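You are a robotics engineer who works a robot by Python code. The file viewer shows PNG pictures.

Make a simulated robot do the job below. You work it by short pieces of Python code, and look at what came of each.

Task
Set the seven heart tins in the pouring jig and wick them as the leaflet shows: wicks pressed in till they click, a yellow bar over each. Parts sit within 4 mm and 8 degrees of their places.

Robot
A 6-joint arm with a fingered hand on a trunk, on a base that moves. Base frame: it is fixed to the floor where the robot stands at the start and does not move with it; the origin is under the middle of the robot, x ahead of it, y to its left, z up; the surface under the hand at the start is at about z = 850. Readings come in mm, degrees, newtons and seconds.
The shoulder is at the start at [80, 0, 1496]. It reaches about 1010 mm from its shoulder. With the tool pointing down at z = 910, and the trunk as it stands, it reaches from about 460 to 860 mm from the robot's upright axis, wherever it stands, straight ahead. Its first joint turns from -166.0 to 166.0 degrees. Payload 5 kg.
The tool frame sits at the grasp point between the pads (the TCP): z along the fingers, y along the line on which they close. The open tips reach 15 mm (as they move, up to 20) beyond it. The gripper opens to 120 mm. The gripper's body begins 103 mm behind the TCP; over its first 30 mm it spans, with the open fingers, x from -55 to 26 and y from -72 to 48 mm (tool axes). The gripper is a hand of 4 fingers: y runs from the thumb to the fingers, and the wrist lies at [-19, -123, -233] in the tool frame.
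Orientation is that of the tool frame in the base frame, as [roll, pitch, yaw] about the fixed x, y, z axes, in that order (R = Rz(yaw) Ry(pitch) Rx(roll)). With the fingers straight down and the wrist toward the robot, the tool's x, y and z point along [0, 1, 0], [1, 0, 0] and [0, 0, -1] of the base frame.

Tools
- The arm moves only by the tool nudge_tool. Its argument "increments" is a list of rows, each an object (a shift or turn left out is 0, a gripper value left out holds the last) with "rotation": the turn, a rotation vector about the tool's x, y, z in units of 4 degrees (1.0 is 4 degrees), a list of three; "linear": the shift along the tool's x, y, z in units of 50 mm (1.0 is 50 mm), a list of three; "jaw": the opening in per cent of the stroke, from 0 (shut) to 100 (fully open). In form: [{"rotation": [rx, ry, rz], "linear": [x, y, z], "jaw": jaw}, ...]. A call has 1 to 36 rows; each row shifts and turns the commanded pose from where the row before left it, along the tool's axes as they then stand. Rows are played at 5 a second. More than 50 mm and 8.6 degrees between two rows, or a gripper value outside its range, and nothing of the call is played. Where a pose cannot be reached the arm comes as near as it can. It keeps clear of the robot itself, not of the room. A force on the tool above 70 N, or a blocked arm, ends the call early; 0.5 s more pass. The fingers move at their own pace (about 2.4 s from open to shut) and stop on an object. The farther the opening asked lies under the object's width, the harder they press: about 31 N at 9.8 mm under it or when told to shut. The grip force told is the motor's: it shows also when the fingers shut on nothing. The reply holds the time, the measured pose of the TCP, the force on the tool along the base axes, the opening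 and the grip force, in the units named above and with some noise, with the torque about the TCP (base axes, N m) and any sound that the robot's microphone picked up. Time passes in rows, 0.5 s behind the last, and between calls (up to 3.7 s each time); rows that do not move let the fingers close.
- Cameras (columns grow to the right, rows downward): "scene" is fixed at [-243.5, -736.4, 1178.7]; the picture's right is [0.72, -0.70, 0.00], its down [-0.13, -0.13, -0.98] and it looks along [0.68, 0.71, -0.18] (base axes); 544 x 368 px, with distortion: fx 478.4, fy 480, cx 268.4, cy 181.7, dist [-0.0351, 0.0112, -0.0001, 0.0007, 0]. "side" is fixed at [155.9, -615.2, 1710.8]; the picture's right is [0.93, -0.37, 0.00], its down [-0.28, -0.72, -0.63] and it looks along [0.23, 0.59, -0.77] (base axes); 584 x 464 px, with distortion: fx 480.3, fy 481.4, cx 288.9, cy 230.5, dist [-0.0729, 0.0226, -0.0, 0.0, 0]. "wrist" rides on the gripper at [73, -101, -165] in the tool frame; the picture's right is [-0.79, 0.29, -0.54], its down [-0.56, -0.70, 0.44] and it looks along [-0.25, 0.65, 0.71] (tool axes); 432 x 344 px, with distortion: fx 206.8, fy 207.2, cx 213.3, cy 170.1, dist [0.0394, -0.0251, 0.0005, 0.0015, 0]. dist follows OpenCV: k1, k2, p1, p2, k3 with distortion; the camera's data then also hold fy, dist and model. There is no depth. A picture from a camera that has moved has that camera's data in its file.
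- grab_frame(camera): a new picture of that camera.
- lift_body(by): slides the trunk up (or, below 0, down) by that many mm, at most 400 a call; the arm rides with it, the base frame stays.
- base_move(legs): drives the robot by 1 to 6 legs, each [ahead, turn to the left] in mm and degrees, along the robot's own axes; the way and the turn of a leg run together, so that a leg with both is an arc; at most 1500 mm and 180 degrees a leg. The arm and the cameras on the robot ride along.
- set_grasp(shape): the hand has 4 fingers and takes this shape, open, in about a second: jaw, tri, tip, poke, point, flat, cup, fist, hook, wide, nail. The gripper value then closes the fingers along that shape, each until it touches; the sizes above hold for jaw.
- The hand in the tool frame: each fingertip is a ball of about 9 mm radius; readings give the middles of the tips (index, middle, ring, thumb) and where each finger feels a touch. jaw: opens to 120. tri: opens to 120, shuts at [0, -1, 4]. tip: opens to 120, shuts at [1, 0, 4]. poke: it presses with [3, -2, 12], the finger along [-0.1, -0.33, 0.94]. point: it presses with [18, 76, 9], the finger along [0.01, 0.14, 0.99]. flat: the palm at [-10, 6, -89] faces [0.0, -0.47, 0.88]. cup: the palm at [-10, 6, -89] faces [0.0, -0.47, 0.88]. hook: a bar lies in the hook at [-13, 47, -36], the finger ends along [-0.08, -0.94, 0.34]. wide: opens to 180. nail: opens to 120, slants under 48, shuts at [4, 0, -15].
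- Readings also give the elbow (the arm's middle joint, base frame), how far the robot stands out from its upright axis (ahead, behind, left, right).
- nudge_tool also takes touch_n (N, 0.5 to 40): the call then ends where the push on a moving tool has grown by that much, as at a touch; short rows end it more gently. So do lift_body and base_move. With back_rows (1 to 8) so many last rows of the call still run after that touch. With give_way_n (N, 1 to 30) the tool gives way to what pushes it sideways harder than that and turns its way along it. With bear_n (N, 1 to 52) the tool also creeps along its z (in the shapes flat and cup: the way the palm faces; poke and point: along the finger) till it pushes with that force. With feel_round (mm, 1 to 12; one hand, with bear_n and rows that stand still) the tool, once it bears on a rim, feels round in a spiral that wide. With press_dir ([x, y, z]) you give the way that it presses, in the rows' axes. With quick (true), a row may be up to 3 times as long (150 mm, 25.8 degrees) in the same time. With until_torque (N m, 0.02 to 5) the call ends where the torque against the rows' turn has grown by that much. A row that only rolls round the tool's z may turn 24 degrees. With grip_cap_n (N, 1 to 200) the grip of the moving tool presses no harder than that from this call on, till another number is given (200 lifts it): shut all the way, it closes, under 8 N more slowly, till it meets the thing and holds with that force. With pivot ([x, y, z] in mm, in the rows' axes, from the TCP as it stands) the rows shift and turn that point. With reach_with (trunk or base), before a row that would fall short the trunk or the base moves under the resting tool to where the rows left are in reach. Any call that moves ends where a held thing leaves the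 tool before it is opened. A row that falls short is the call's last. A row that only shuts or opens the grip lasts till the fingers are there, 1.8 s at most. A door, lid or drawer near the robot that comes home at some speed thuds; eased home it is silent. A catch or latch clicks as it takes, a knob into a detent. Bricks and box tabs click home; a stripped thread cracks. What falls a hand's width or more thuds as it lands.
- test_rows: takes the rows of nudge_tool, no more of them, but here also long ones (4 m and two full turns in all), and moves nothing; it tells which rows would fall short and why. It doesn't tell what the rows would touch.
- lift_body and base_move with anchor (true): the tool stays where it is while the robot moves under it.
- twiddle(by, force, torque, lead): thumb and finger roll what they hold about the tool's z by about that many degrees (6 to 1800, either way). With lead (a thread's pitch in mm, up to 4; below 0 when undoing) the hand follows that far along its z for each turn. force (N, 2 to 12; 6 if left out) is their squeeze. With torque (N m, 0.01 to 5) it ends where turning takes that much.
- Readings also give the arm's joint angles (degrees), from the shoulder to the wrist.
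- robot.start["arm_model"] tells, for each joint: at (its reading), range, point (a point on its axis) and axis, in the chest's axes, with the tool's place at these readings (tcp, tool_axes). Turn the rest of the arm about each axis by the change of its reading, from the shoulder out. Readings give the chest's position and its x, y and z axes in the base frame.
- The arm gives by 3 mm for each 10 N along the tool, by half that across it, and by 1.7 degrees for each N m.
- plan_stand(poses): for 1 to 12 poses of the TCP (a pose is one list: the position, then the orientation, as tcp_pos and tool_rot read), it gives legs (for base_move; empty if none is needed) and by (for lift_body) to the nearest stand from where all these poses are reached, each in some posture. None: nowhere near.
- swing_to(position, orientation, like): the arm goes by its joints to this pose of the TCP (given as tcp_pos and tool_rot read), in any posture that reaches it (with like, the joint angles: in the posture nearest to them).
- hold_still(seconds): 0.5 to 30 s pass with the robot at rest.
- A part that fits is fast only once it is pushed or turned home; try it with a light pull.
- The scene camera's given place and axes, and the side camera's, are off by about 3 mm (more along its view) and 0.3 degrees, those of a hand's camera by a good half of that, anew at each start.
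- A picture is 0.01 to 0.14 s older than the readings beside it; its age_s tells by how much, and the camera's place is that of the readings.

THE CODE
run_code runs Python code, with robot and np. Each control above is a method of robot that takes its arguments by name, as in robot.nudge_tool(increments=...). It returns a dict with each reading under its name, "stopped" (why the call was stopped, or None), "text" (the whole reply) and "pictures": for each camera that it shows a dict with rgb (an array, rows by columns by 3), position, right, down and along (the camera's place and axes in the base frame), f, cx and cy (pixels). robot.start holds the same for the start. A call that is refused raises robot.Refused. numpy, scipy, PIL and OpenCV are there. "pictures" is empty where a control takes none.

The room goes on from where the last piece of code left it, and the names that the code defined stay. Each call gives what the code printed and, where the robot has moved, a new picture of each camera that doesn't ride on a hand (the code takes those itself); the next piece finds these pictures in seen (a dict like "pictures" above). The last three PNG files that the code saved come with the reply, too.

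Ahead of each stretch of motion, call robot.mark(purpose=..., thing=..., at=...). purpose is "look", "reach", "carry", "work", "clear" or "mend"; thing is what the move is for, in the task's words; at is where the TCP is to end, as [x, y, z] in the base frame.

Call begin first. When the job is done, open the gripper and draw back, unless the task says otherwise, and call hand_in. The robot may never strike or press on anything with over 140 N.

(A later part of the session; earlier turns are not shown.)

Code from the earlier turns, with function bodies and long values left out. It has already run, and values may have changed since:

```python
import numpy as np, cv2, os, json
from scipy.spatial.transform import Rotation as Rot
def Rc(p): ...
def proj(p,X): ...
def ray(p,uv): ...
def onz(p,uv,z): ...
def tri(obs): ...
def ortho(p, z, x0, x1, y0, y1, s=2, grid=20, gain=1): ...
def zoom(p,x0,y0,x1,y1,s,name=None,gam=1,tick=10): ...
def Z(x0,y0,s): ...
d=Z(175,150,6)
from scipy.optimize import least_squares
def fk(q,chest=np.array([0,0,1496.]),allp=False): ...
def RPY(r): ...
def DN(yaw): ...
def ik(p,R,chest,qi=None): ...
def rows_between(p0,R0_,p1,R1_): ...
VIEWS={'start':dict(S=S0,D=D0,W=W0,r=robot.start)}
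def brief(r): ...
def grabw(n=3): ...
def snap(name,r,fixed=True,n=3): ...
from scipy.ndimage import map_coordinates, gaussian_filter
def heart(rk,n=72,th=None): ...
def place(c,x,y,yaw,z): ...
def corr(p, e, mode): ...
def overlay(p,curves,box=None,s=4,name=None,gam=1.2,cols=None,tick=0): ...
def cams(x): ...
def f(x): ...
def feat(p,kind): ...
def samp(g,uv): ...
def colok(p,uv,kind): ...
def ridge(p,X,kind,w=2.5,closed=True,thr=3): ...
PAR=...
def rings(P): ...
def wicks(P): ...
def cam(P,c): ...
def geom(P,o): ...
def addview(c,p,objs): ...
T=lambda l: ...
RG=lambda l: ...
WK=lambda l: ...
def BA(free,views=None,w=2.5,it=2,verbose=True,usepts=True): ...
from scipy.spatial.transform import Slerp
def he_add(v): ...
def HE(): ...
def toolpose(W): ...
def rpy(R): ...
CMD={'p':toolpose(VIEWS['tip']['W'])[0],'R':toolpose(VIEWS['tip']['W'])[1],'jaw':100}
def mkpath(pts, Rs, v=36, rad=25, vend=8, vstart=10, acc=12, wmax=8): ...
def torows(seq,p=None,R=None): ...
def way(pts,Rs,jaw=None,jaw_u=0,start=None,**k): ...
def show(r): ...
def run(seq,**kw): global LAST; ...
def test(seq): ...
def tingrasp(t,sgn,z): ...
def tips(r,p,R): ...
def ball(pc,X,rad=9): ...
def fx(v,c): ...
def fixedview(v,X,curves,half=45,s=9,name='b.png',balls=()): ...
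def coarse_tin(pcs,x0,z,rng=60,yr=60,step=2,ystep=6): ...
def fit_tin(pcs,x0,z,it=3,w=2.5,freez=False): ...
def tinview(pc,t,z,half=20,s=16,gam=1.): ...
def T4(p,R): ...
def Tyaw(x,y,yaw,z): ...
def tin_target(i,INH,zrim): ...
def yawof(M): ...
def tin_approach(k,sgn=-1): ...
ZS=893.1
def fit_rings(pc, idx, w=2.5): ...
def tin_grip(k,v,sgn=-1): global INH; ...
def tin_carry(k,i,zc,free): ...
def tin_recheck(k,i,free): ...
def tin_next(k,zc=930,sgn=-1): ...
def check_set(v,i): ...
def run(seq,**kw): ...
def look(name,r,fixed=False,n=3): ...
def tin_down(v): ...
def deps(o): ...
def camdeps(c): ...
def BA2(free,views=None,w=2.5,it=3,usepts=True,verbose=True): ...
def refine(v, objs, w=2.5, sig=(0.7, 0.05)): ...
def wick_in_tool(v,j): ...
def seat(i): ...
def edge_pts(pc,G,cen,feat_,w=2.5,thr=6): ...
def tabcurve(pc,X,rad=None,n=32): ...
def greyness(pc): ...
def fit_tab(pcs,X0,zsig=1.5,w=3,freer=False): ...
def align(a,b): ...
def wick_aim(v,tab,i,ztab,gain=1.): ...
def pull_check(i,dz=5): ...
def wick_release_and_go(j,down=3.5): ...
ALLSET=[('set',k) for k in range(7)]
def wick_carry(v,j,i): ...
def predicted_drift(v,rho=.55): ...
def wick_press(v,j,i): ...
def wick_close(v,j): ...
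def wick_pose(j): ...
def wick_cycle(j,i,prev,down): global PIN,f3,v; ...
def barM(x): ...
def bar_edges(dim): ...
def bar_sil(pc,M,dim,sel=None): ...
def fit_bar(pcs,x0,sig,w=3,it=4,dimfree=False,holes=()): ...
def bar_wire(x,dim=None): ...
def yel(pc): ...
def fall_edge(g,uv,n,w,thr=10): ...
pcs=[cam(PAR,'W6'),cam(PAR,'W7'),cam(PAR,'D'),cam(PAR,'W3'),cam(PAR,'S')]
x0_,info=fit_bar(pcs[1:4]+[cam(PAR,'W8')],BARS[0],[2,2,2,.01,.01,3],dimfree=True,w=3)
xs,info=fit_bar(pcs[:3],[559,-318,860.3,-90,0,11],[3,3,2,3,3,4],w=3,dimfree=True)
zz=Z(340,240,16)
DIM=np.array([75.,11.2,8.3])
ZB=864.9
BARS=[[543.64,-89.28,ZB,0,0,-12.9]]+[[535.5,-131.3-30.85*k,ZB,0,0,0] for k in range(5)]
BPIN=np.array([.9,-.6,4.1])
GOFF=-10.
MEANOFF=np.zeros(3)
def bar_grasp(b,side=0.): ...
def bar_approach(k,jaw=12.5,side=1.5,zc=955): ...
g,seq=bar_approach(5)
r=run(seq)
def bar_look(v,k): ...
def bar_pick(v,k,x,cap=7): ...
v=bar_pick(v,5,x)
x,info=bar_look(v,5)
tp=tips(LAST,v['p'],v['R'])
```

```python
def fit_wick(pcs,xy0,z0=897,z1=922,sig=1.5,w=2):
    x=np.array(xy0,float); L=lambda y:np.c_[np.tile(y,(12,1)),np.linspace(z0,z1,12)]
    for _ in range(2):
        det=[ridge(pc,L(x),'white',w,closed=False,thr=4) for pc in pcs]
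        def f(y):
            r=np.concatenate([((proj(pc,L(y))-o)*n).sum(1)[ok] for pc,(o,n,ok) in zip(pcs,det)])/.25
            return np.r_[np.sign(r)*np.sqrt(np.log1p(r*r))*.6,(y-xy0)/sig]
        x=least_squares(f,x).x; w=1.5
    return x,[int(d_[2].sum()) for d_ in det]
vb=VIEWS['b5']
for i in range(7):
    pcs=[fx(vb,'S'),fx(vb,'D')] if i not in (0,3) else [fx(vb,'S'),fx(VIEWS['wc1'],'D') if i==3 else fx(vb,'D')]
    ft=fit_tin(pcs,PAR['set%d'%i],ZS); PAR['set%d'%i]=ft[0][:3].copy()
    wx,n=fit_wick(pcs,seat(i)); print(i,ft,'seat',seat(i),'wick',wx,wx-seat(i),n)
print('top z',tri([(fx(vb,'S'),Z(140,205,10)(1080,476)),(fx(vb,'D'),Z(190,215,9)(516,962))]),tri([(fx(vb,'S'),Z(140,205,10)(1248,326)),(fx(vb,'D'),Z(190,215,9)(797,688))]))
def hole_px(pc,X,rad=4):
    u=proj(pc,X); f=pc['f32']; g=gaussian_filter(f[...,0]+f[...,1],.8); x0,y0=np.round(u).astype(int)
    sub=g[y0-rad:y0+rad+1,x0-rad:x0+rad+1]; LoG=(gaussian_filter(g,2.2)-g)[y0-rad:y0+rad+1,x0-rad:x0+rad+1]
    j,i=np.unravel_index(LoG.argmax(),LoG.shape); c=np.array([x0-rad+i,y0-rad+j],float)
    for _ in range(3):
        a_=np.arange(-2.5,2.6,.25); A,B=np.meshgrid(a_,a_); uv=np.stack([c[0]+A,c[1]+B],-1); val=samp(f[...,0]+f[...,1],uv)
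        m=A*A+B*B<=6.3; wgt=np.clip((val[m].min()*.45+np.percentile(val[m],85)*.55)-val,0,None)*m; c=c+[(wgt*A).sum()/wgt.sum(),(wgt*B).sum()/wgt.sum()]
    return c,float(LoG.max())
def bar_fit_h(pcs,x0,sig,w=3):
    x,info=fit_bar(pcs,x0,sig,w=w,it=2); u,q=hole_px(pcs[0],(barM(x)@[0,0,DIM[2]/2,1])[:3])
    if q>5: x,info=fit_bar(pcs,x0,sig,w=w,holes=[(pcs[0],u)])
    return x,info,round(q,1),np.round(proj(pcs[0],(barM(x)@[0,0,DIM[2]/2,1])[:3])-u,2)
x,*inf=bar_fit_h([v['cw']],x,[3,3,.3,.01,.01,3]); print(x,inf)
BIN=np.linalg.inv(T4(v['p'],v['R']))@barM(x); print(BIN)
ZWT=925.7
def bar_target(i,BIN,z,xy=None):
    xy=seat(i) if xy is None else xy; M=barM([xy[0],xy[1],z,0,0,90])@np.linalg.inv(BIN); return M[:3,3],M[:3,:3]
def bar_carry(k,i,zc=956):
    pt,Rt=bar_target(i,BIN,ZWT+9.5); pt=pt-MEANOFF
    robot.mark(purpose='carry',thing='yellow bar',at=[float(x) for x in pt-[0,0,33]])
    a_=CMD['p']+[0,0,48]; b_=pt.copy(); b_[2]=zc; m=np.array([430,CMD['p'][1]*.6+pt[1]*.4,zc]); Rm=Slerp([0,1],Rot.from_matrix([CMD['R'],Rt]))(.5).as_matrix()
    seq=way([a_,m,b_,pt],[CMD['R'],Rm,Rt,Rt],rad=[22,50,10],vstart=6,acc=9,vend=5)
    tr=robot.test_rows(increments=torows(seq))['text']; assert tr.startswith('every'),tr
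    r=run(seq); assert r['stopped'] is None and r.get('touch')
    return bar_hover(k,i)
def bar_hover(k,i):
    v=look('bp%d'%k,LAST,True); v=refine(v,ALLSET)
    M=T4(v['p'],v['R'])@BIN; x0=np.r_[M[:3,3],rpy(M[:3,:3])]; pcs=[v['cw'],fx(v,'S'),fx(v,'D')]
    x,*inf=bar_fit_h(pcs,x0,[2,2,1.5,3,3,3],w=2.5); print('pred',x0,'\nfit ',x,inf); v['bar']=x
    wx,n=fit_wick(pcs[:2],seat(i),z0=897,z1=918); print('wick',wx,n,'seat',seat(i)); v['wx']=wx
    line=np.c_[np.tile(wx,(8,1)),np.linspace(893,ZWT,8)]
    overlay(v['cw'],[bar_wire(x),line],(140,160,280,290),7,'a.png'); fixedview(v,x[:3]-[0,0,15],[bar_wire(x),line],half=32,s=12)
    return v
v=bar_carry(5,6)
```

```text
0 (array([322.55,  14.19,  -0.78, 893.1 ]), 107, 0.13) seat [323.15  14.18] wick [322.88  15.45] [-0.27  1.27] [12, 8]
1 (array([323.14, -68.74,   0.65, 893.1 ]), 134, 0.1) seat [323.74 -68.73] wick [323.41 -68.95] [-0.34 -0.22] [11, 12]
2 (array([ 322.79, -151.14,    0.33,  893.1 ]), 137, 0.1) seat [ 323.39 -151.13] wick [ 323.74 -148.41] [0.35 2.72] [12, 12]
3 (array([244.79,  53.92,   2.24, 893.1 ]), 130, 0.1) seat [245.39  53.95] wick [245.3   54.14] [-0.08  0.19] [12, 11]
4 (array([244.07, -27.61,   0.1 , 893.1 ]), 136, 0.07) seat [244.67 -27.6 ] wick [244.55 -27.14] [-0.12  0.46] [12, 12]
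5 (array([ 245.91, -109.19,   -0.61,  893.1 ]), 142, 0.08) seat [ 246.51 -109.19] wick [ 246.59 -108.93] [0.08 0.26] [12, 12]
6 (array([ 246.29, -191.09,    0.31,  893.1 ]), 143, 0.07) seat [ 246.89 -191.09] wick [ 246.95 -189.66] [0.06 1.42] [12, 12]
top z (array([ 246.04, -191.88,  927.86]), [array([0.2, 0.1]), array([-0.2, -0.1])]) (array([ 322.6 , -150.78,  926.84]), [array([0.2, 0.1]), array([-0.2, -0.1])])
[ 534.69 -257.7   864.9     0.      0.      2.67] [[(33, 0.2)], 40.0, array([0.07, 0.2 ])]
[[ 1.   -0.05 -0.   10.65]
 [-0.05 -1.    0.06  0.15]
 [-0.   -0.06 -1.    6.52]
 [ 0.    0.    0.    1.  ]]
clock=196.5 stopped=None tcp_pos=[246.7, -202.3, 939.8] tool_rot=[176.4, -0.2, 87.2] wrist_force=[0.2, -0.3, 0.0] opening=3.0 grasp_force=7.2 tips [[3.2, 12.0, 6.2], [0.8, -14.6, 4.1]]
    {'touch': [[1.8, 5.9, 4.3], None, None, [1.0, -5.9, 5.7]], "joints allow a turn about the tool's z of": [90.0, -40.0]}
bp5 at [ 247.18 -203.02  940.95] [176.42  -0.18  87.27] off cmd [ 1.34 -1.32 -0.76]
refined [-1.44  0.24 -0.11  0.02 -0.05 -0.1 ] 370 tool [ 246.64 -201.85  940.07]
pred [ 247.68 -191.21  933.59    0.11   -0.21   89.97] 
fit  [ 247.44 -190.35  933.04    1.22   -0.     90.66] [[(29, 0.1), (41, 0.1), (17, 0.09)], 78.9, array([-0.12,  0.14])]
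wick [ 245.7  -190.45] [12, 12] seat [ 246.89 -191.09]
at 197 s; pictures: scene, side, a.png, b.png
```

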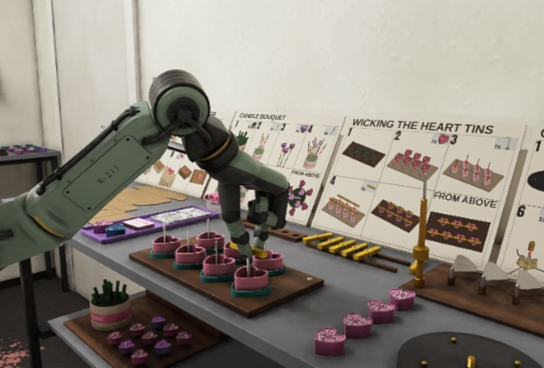

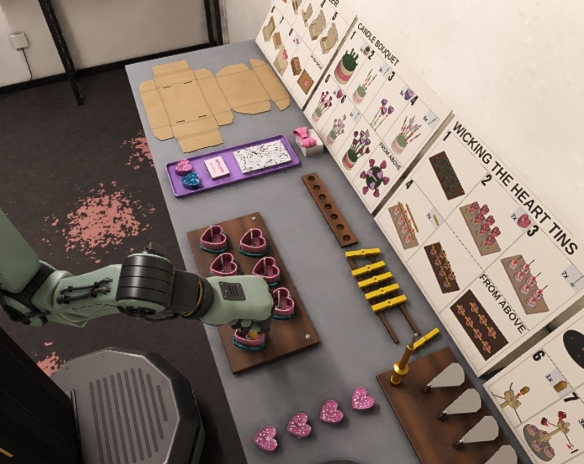

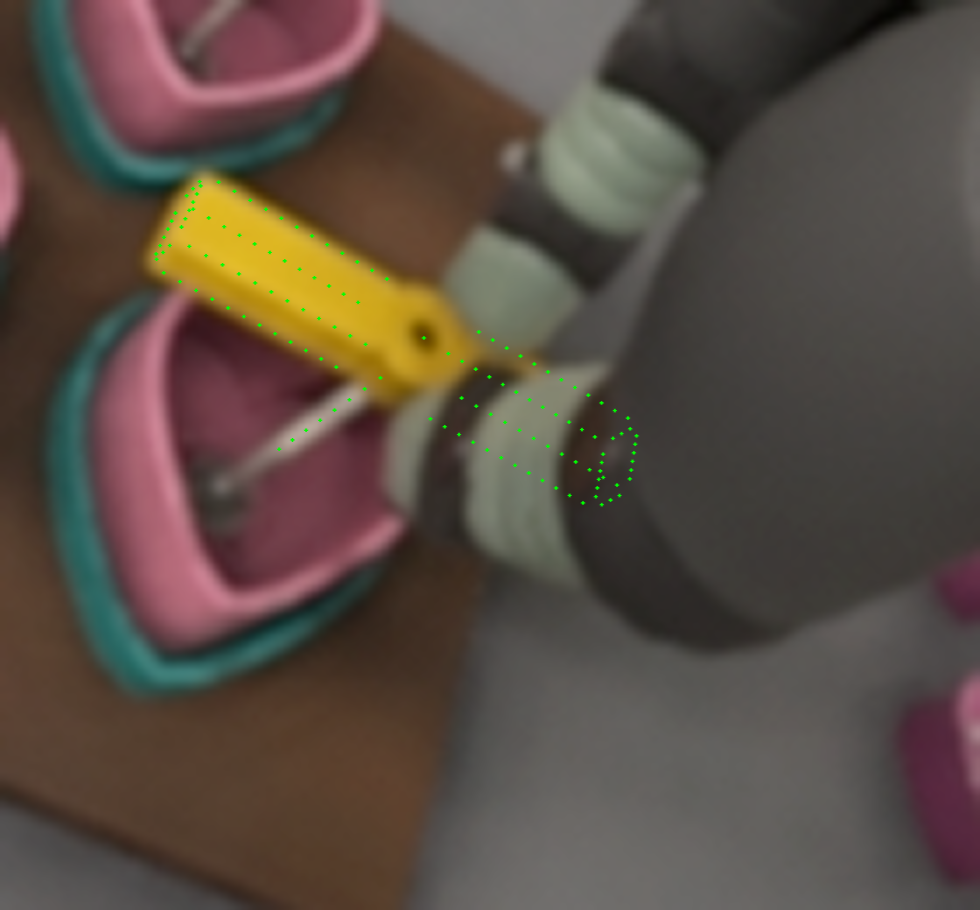

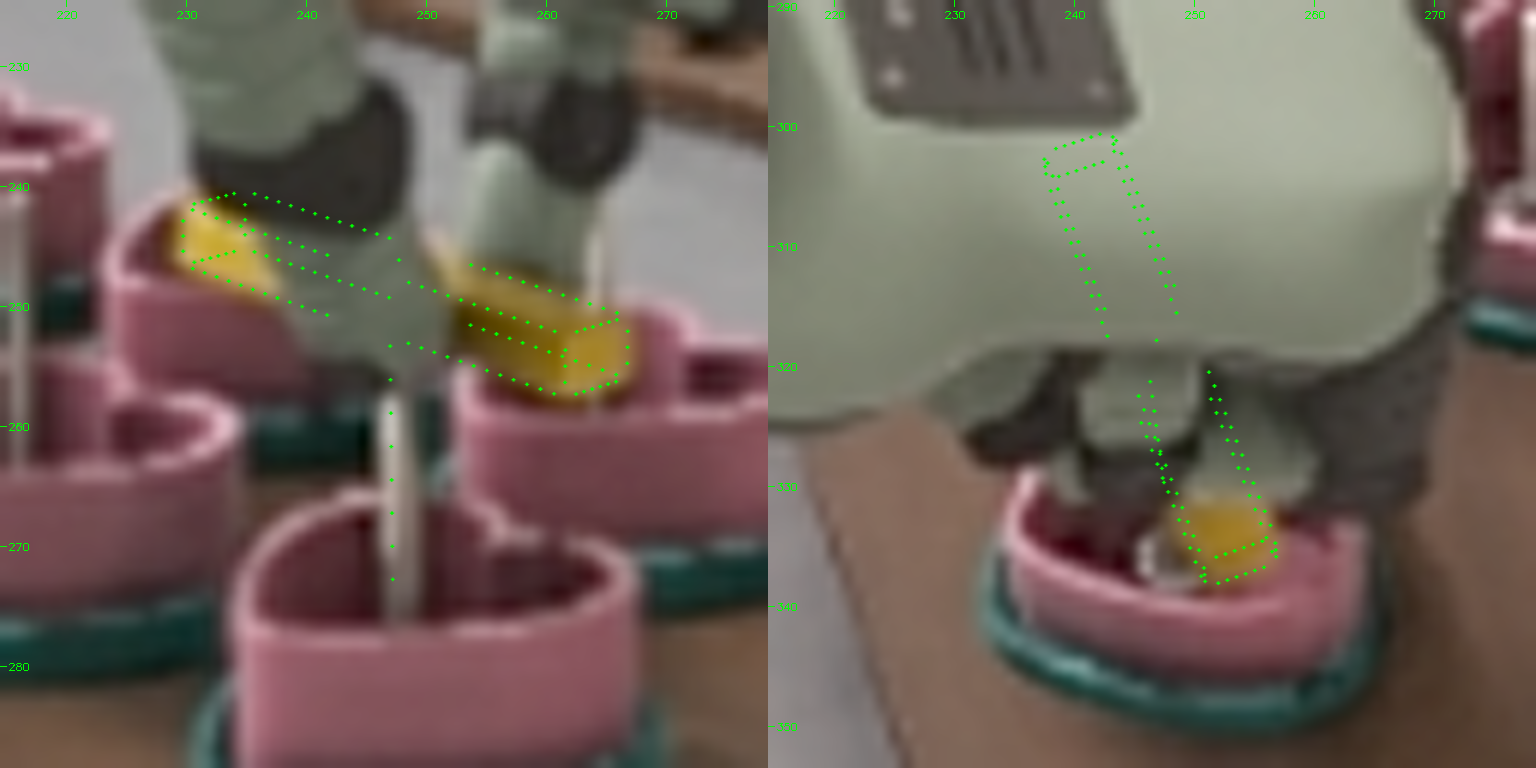

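```python
SEAT=np.array([0.1,0.]); ZWT=927.
def bar_thread(v,i,zend=901.8):
    x=v['bar']; tgt=(v['wx']*.6+seat(i)*.4); hole=(barM(x)@[0,0,-1,1])[:3]
    dxy=np.r_[tgt-hole[:2],0]-predicted_drift(v,.7); dyaw=90-x[5]; dz=x[2]-zend; print('corr',dxy,dyaw,dz); assert np.linalg.norm(dxy)<4.5 and abs(dyaw)<6
    Rz=Rot.from_euler('z',dyaw,degrees=True).as_matrix(); arm=hole-v['p']; pn=CMD['p']+dxy+(arm-Rz@arm); Rn=Rz@CMD['R']
    gap=x[2]-4.2-ZWT; zs=[max(gap-2,.3),gap+1.5,gap+5,gap+9]; zs+=list(np.linspace(zs[-1],dz-2,int(np.ceil((dz-2-zs[-1])/4.9))+1)[1:])+[dz]
    robot.mark(purpose='work',thing='yellow bar',at=[float(a) for a in pn-[0,0,dz]])
    r=run([(pn-[0,0,z],Rn,None) for z in zs],touch_n=3)
    w_=look('bd',r,True); w_=refine(w_,[('set',k) for k in range(7) if k!=i])
    if r['stopped']: CMD['p'][2]=w_['p'][2]
    M=T4(w_['p'],w_['R'])@np.linalg.inv(T4(v['p'],v['R']))@barM(x); x0=np.r_[M[:3,3],rpy(M[:3,:3])]
    x,info=fit_bar([w_['cw'],fx(w_,'S'),fx(w_,'D')],x0,[2,2,2,4,4,4],w=2.5); print('pred',x0,'\nfit ',x,info); w_['bar']=x
    overlay(w_['cw'],[bar_wire(x),geom(PAR,('set',i))],(140,160,280,290),7,'a.png'); fixedview(w_,x[:3],[],half=32,s=12)
    return w_
v=bar_thread(v,6)
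```

```text
corr [-1.2 -0.4  0. ] -0.6559961767336944 31.236576752666224
clock=198.7 stopped=None tcp_pos=[243.5, -202.1, 910.5] tool_rot=[176.4, -0.1, 86.7] wrist_force=[-0.4, -0.1, -0.6] opening=3.0 grasp_force=7.2 tips [[3.2, 12.0, 6.2], [0.8, -14.6, 4.1]]
    {'touch': [[2.2, 5.8, 5.3], None, None, [2.0, -6.6, 5.3]], "joints allow a turn about the tool's z of": [100.0, -50.0]}
bd at [ 242.94 -202.85  911.76] [176.48  -0.22  86.7 ] off cmd [-1.57 -0.76  1.29]
refined [-0.61 -0.66  0.58  0.03 -0.02 -0.1 ] 326 tool [ 243.76 -202.15  911.39]
pred [ 244.67 -190.65  904.36    1.25   -0.03   90.07] 
fit  [ 244.85 -190.45  904.5     0.66    0.29   89.32] [(26, 0.18), (37, 0.11), (13, 0.08)]
at 199 s; pictures: scene, side, a.png, b.png
```

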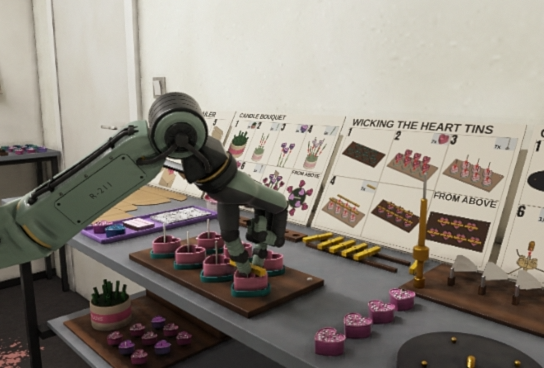

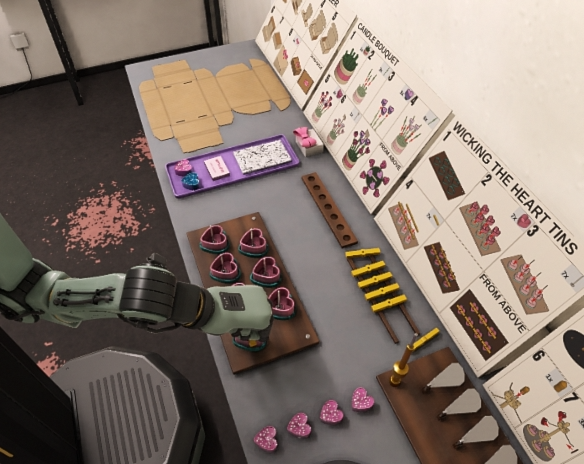

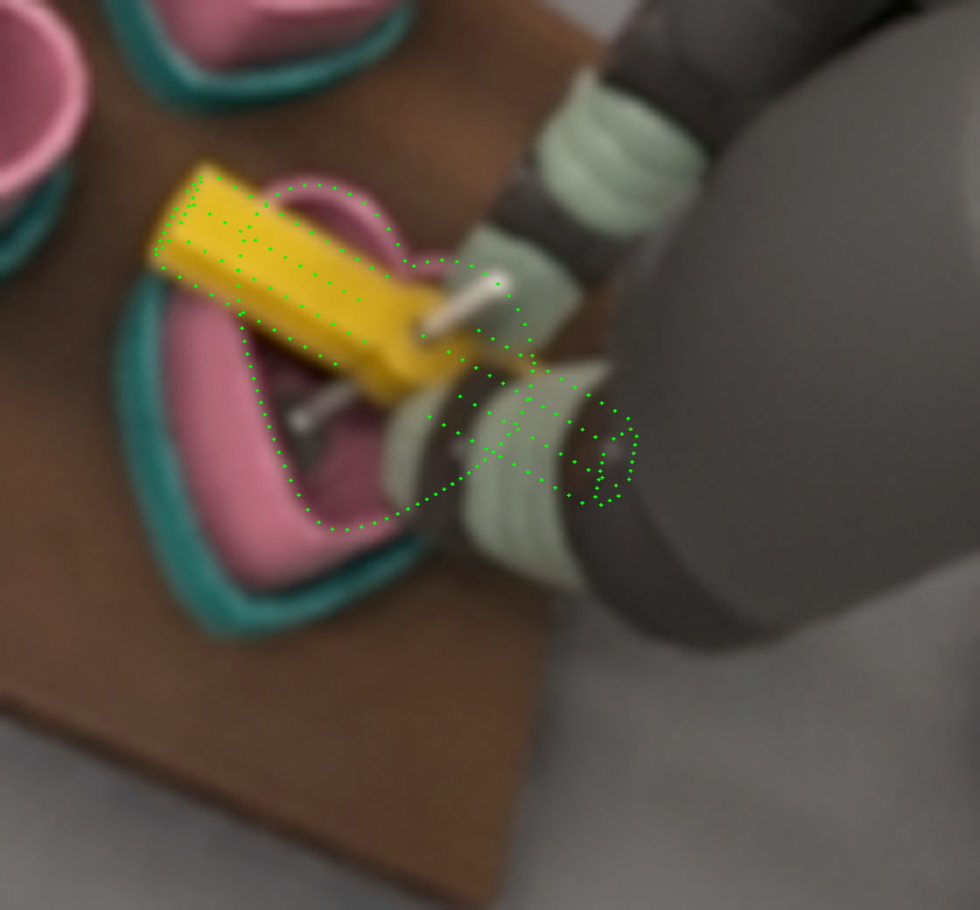

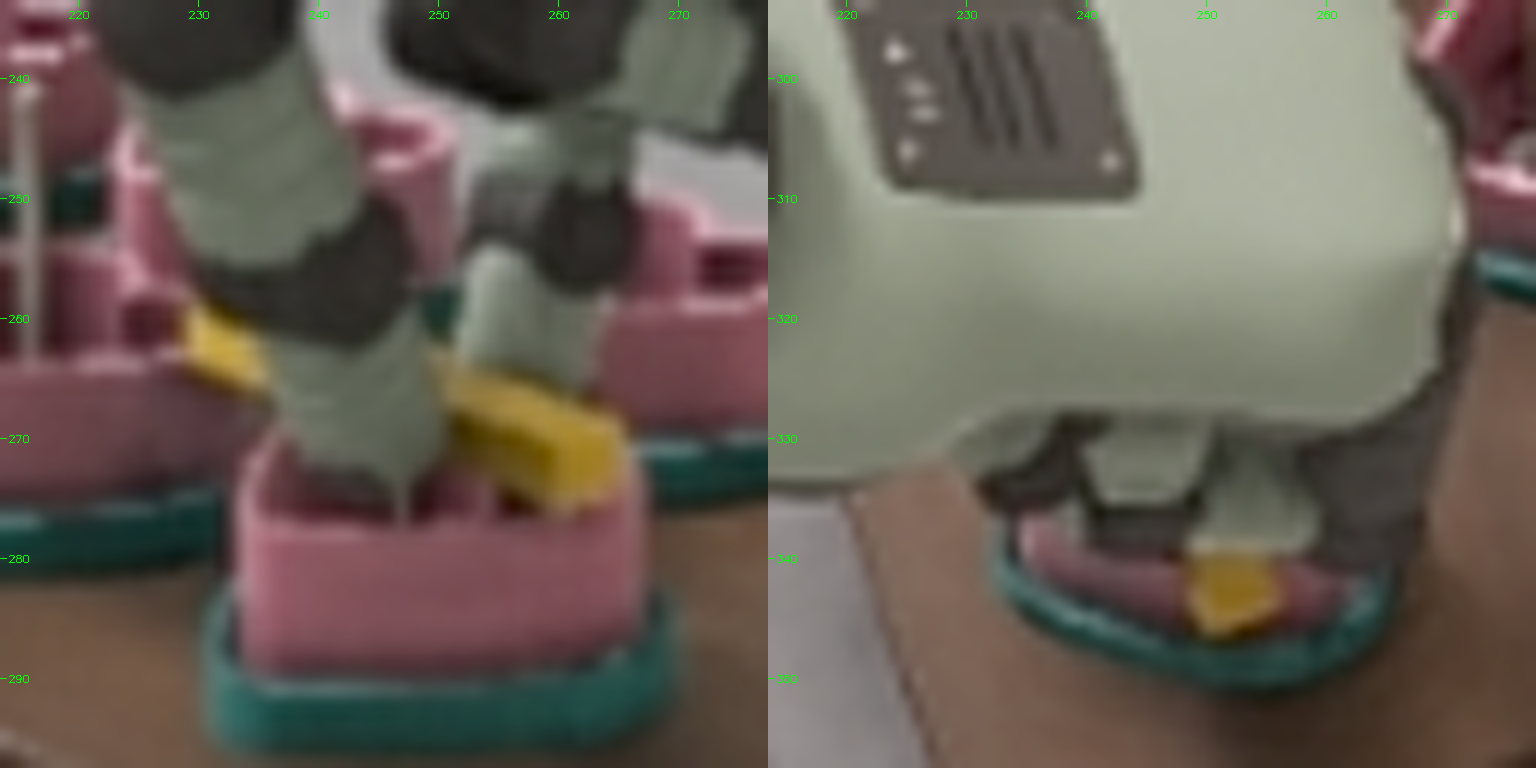

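```python
def bar_release(v,i,down):
    dxy=np.r_[seat(i)-v['bar'][:2],0]*.5; p0_=CMD['p']+dxy
    if down>.7:
        r=run([(p0_-[0,0,down*.6],CMD['R'],None),(p0_-[0,0,down],CMD['R'],None)],touch_n=3)
        if r['stopped']: CMD['p'][2]=r['tcp_pos'][2]
    robot.mark(purpose='clear',thing='yellow bar',at=[float(CMD['p'][0]),float(CMD['p'][1]),955.])
    r=run([(CMD['p'],CMD['R'],11)])
def bar_check(v,i):
    pcs=[fx(v,'S'),fx(v,'D')]; ft=fit_tin(pcs,PAR['set%d'%i],ZS,freez=True)
    x,info=fit_bar(pcs,np.r_[seat(i),897.5,0,0,90],[3,3,3,4,4,6],w=2.5); print('placed bar',i,x,info,'tin',ft); 
    if ft[1]>70 and abs(ft[0][3]-ZS)<1: PAR['set%d'%i]=ft[0][:3].copy()
    fixedview(v,x[:3],[],half=32,s=12,name='c.png'); return x
bar_release(v,6,4)
BARS[4]=[535.3,-222.8,ZB,0,0,-1]
g,seq=bar_approach(4); robot.mark(purpose='reach',thing='yellow bar',at=[float(x) for x in g])
r=run(seq); v=look('b4',r,True); bar_check(v,6)
x,info=bar_look(v,4); bar_look(v,3)
overlay(v['cw'],[bar_wire(x)],(100,130,290,320),5,'a.png');
```

```text
clock=199.7 stopped=stopped in row 2: the force on the tool changed by as much as was asked; the commanded pose now lies on the row's line, as far along as the tool got tcp_pos=[245.1, -201.6, 907.7] tool_rot=[176.4, -0.1, 86.7] wrist_force=[0.8, -0.6, 0.6] opening=3.3 grasp_force=6.8 tips [[3.2, 12.0, 6.2], [0.8, -14.6, 4.1]]
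    {'touch': [[1.5, 6.2, 5.1], None, None, [0.8, -7.2, 5.4]], "joints allow a turn about the tool's z of": [100.0, -50.0], 'stopped in row 2': "the force on the tool changed by as much as was asked; the commanded pose now lies on the row's line, as far along as the tool got"}
clock=201.1 stopped=None tcp_pos=[245.2, -201.7, 908.0] tool_rot=[176.4, -0.1, 86.7] wrist_force=[0.4, 0.0, 1.1] opening=14.6 grasp_force=0.1 tips [[2.3, 17.6, 6.3], [1.4, -20.0, 4.2]]
    {'mean force': [0.4, 0.22, 1.45], 'touch': [None, None, None, [3.0, -22.6, 15.7]], "joints allow a turn about the tool's z of": [100.0, -50.0]}
clock=204.6 stopped=None tcp_pos=[524.9, -224.3, 888.4] tool_rot=[176.2, 0.2, -0.6] wrist_force=[0.2, 0.5, 0.3] opening=14.6 grasp_force=0.0 tips [[1.8, 17.1, 5.6], [0.1, -18.0, 3.5]]
    {"joints allow a turn about the tool's z of": [20.0, -150.0]}
b4 at [ 526.93 -223.89  889.09] [176.2    0.18  -0.73] off cmd [2.56 0.56 0.26]
placed bar 6 [ 246.05 -191.63  898.05   -1.41    0.34   96.29] [(65, 0.1), (58, 0.1)] tin (array([ 244.62, -191.13,   -1.2 ,  892.62]), 82, 0.08)
bar 4 [ 535.19 -223.58  864.92    0.     -0.     -1.03] [(33, 0.1)] expected [535.3, -222.8]
bar 3 [ 535.53 -193.85  864.82    0.     -0.     -0.24] [(65, 0.13)] expected [535.5, -193.0]
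at 205 s; pictures: scene, side, c.png, a.png
```

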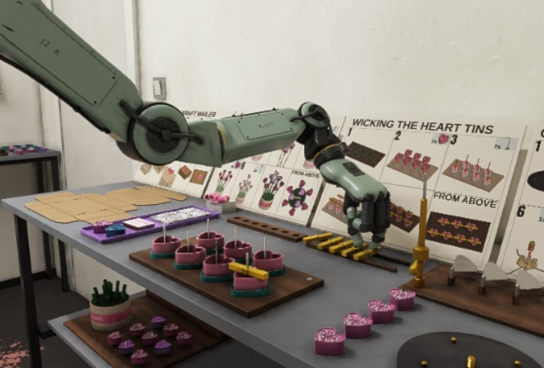

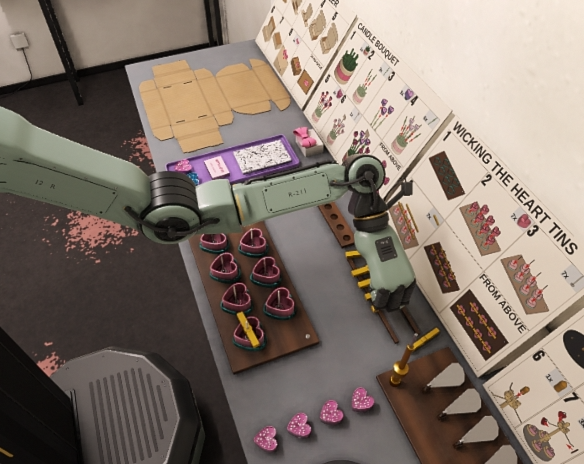

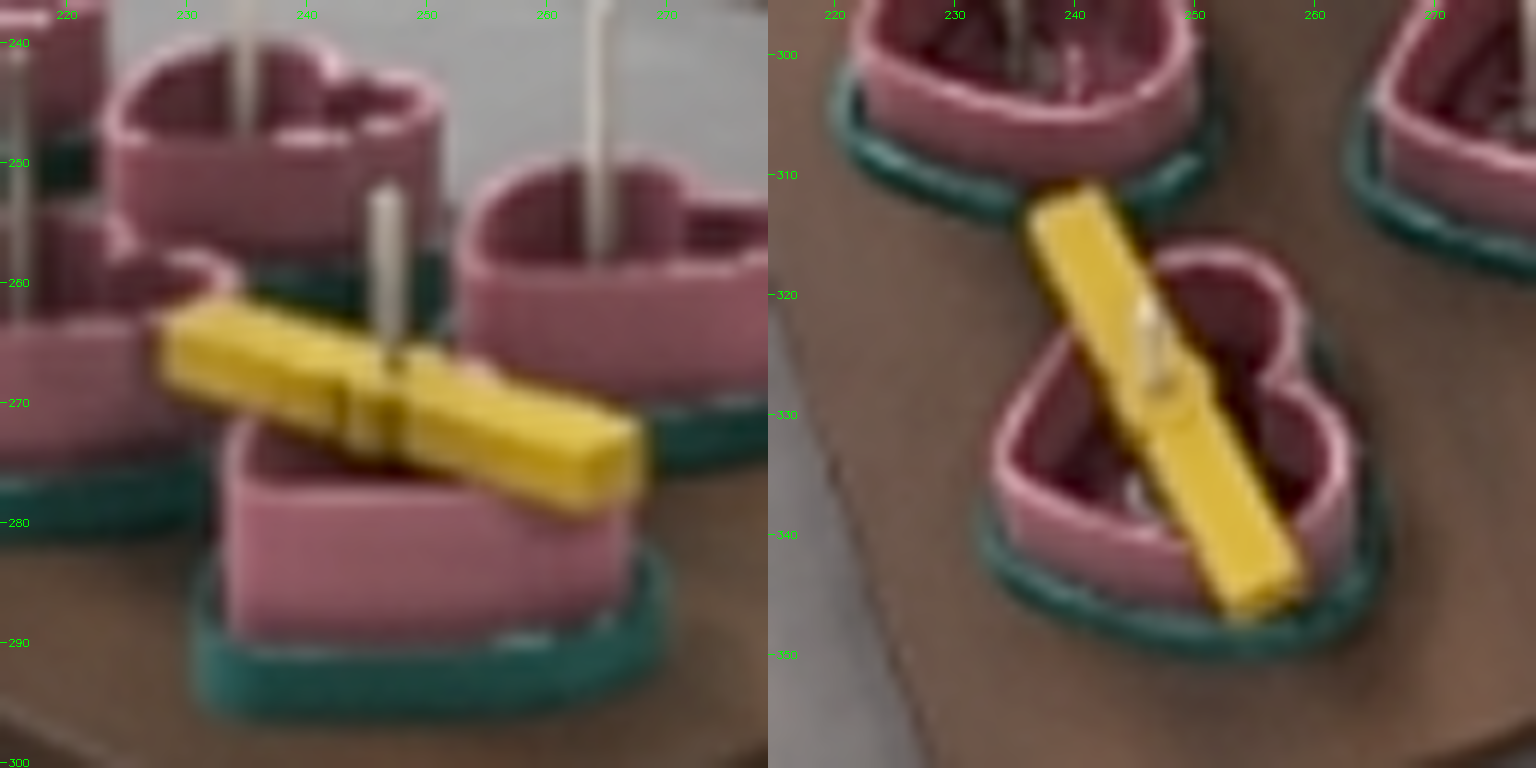

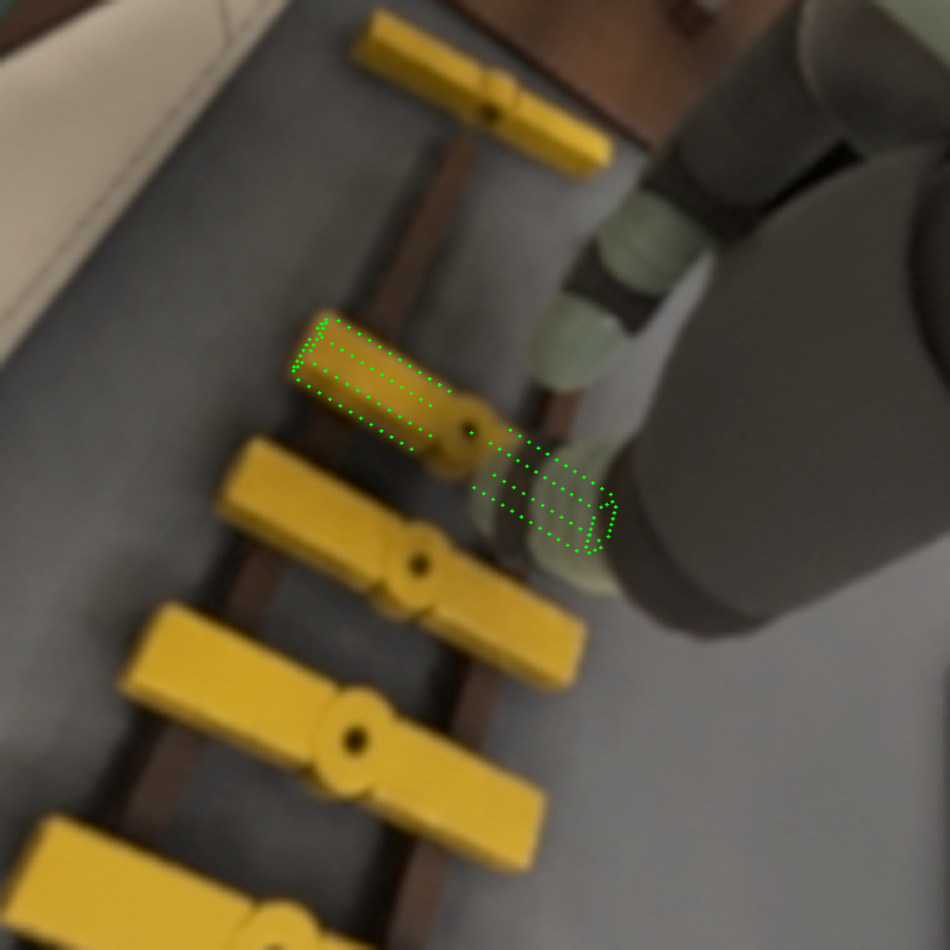

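```python
v=bar_pick(v,4,x)
x,info=bar_look(v,4)
x,*inf=bar_fit_h([v['cw']],x,[3,3,.3,.01,.01,3]); print(x,inf)
BIN=np.linalg.inv(T4(v['p'],v['R']))@barM(x); print(BIN)
print(LAST['text'])
overlay(v['cw'],[bar_wire(x)],(140,160,280,290),7,'a.png')
```

```text
to [ 522.73 -225.36  869.67]
clock=205.8 stopped=None tcp_pos=[522.5, -226.7, 869.7] tool_rot=[176.4, 0.1, -1.2] wrist_force=[-0.4, 1.4, 0.0] opening=14.6 grasp_force=0.2 tips [[1.8, 17.1, 5.6], [0.1, -18.0, 3.5]]
    {"joints allow a turn about the tool's z of": [20.0, -150.0]}
clock=206.5 stopped=None tcp_pos=[521.8, -226.2, 872.1] tool_rot=[176.3, 0.0, -1.2] wrist_force=[0.2, -0.4, 0.8] opening=3.2 grasp_force=6.7 tips [[1.7, 14.4, 5.9], [-0.5, -13.4, 3.9]]
    {'touch': [[1.3, 7.4, 5.0], None, None, [1.3, -5.3, 4.9]], "joints allow a turn about the tool's z of": [20.0, -150.0]}
bc4 at [ 524.57 -225.44  871.05] [176.22   0.    -1.21] off cmd [ 1.82 -1.07  1.38]
bar 4 [ 534.95 -227.1   864.94   -0.      0.      2.43] [(33, 0.11)] expected [535.3, -222.8]
[ 535.23 -227.35  864.9     0.      0.      2.97] [[(33, 0.08)], 47.6, array([0.14, 0.16])]
[[ 1.   -0.07 -0.   10.7 ]
 [-0.07 -1.    0.07  1.28]
 [-0.   -0.07 -1.    6.24]
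 [ 0.    0.    0.    1.  ]]
clock: 206.5
tcp_pos: [521.8, -226.2, 872.1]
tool_rot: [176.3, 0.0, -1.2]
wrist_force: [0.2, -0.4, 0.8]
ft_torque: [0.0, 0.02, -0.01]
opening: 3.2
grasp_force: 6.7
shape: tip
fingertips: [[1.7, 14.4, 5.9], [-11.5, -5.5, -55.3], [-32.6, -7.9, -65.3], [-0.5, -13.4, 3.9]]
touch: [[1.3, 7.4, 5.0], -, -, [1.3, -5.3, 4.9]]
joint angles: [7.7, 42.4, 0.0, 51.3, -40.5, -88.6, 82.5]
elbow: [168.9, -38.7, 1111.0]
joints allow a turn about the tool's z of: [20.0, -150.0]
trunk travel left (down, up): [-665.0, 175.0]
robot x, y, heading: [-211.7, 0.4, -0.1]
stands out: [829.0, 296.0, 338.0, 338.0]
chest position: [-211.9, -1.2, 1386.4]
chest axes: [[1.0, -0.0013, 0.0001], [0.0013, 1.0, 0.0], [-0.0001, 0.0, 1.0]]
at 206 s; pictures: scene, side, a.png
```

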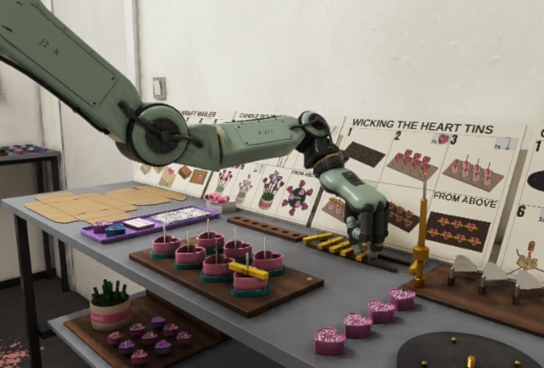

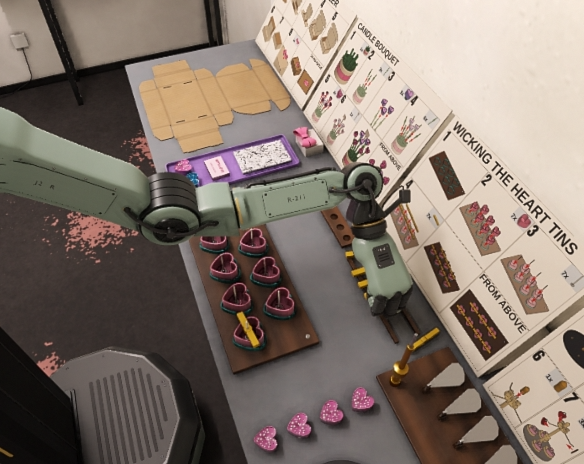

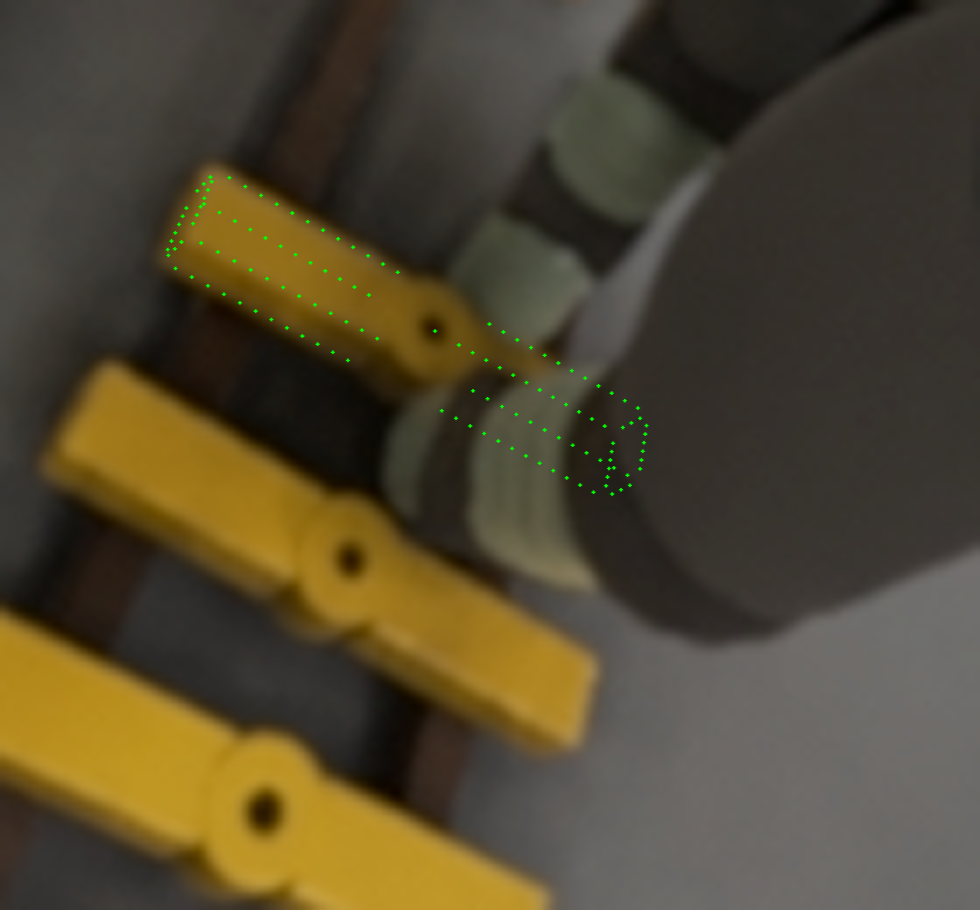

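```python
def bar_carry(k,i,zc=956,hov=11.):
    pt,Rt=bar_target(i,BIN,ZWT+hov); pt=pt-MEANOFF
    robot.mark(purpose='carry',thing='yellow bar',at=[float(x) for x in pt-[0,0,35]])
    a_=CMD['p']+[0,0,48]; b_=pt.copy(); b_[2]=zc; m=np.array([430,CMD['p'][1]*.6+pt[1]*.4,zc]); Rm=Slerp([0,1],Rot.from_matrix([CMD['R'],Rt]))(.5).as_matrix()
    seq=way([a_,m,b_,pt],[CMD['R'],Rm,Rt,Rt],rad=[22,50,9],vstart=6,acc=9,vend=5)
    tr=robot.test_rows(increments=torows(seq))['text']; assert tr.startswith('every'),tr
    r=run(seq); assert r['stopped'] is None and r.get('touch')
    return bar_hover(k,i)
v=bar_carry(4,5)
```

```text
clock=210.3 stopped=None tcp_pos=[243.4, -119.8, 945.7] tool_rot=[176.3, -0.1, 85.8] wrist_force=[0.5, -0.9, -0.6] opening=4.7 grasp_force=7.5 tips [[1.8, 13.2, 5.1], [0.2, -12.6, 4.1]]
    {'touch': [[1.5, 6.6, 5.1], None, None, [1.1, -5.7, 4.7]], "joints allow a turn about the tool's z of": [70.0, -50.0]}
bp4 at [ 242.91 -119.33  945.42] [176.3   -0.07  85.8 ] off cmd [-0.63  0.4   1.28]
refined [ 0.09 -0.85  0.55  0.   -0.02 -0.02] 369 tool [ 243.9  -119.09  945.49]
pred [ 246.36 -108.53  939.35    0.08   -0.08   90.  ] 
fit  [ 246.13 -108.13  939.15   -0.72    1.44   90.99] [[(33, 0.14), (40, 0.18), (22, 0.21)], 78.2, array([-0.03,  0.02])]
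wick [ 246.29 -108.87] [12, 12] seat [ 246.01 -109.19]
at 210 s; pictures: scene, side, a.png, b.png
```

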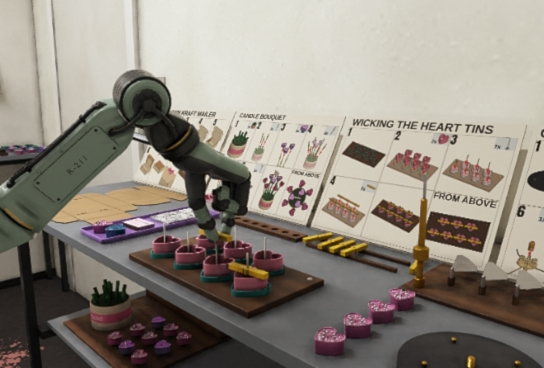

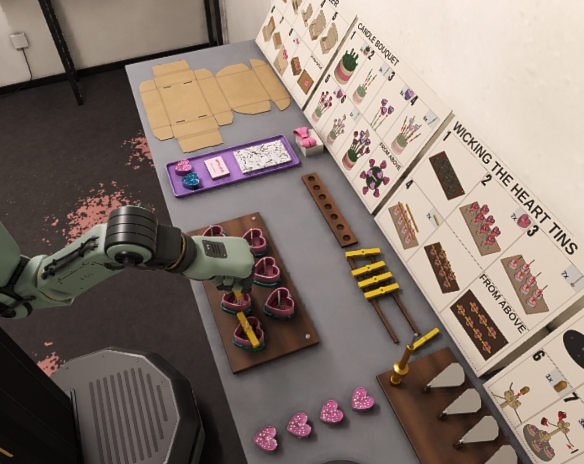

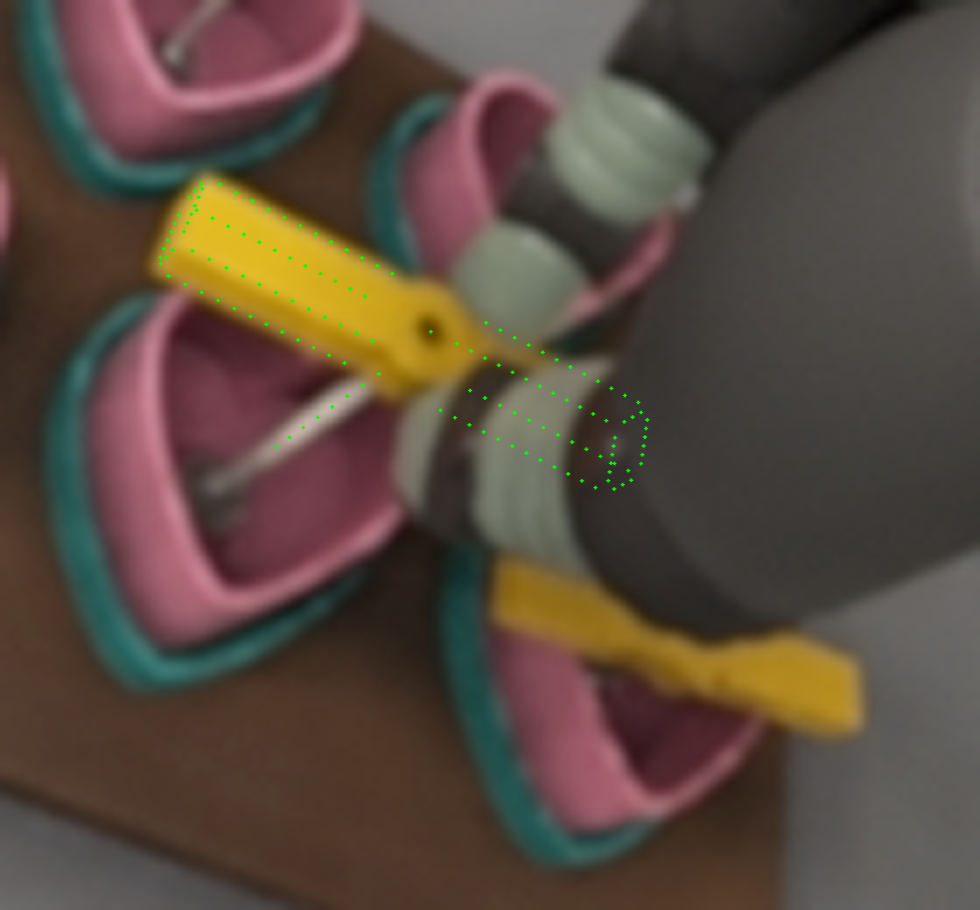

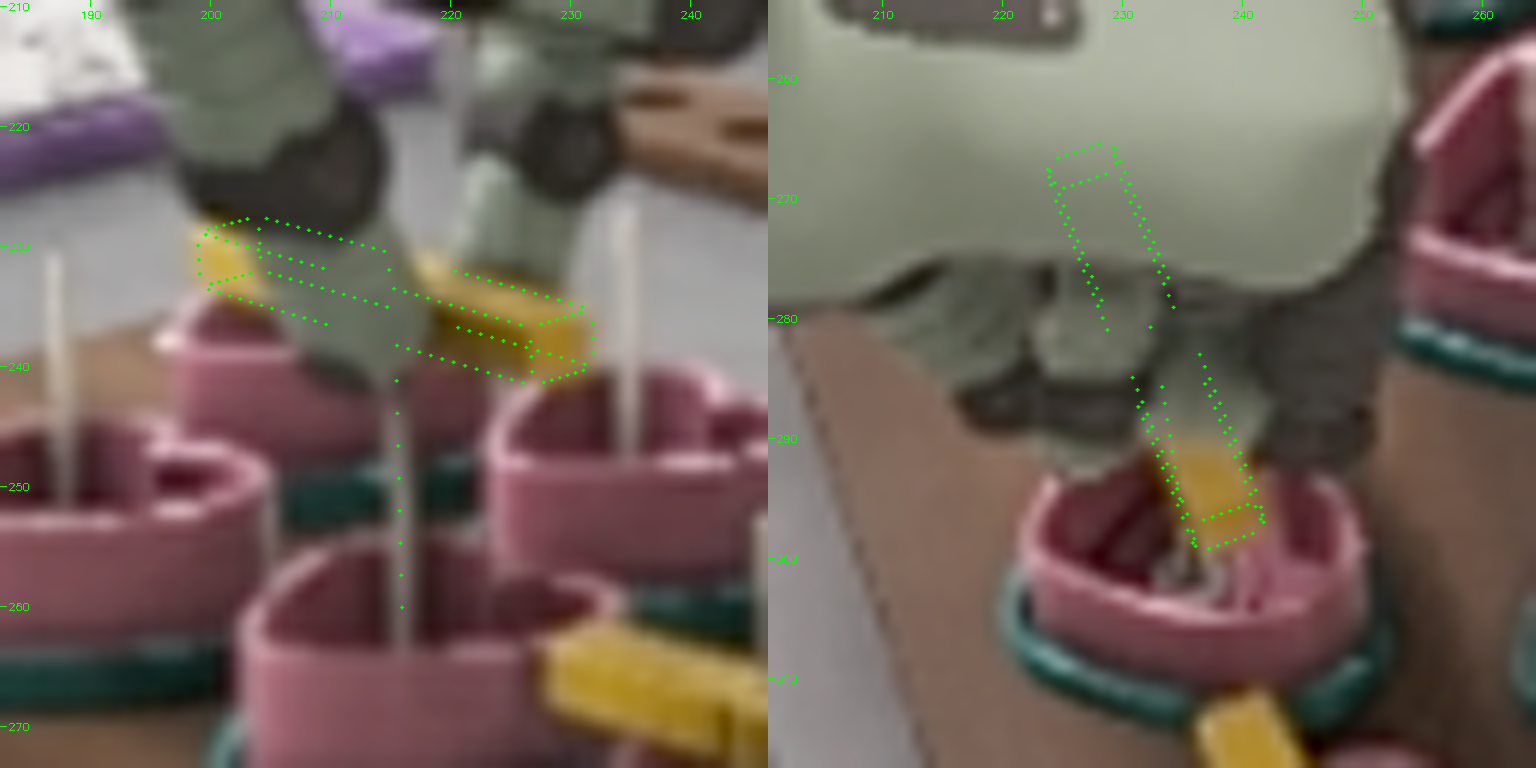

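```python
v=bar_thread(v,5,zend=902.6)
print(v['p'],CMD['p'])
```

```text
corr [ 0.14 -0.65  0.  ] -0.9912858706753696 36.54962734499827
clock=212.6 stopped=None tcp_pos=[243.9, -120.8, 907.6] tool_rot=[176.4, 0.0, 84.9] wrist_force=[0.2, 0.6, 0.3] opening=5.6 grasp_force=6.9 tips [[1.8, 13.2, 5.1], [0.2, -12.6, 4.1]]
    {'touch': [[0.0, 6.6, 5.6], None, None, [0.7, -5.9, 5.8]], "joints allow a turn about the tool's z of": [80.0, -60.0]}
bd at [ 242.78 -121.24  907.45] [176.39  -0.15  84.74] off cmd [-0.71 -0.89 -0.15]
refined [-0.15 -1.34  0.19  0.02 -0.03 -0.02] 296 tool [ 243.9  -120.41  907.87]
pred [ 246.32 -109.49  901.55   -0.65    1.35   89.95] 
fit  [ 246.22 -108.86  901.92   -0.79    0.72   89.23] [(28, 0.23), (28, 0.11), (19, 0.13)]
[ 243.9  -120.41  907.87] [ 243.49 -120.34  907.6 ]
at 213 s; pictures: scene, side, a.png, b.png
```

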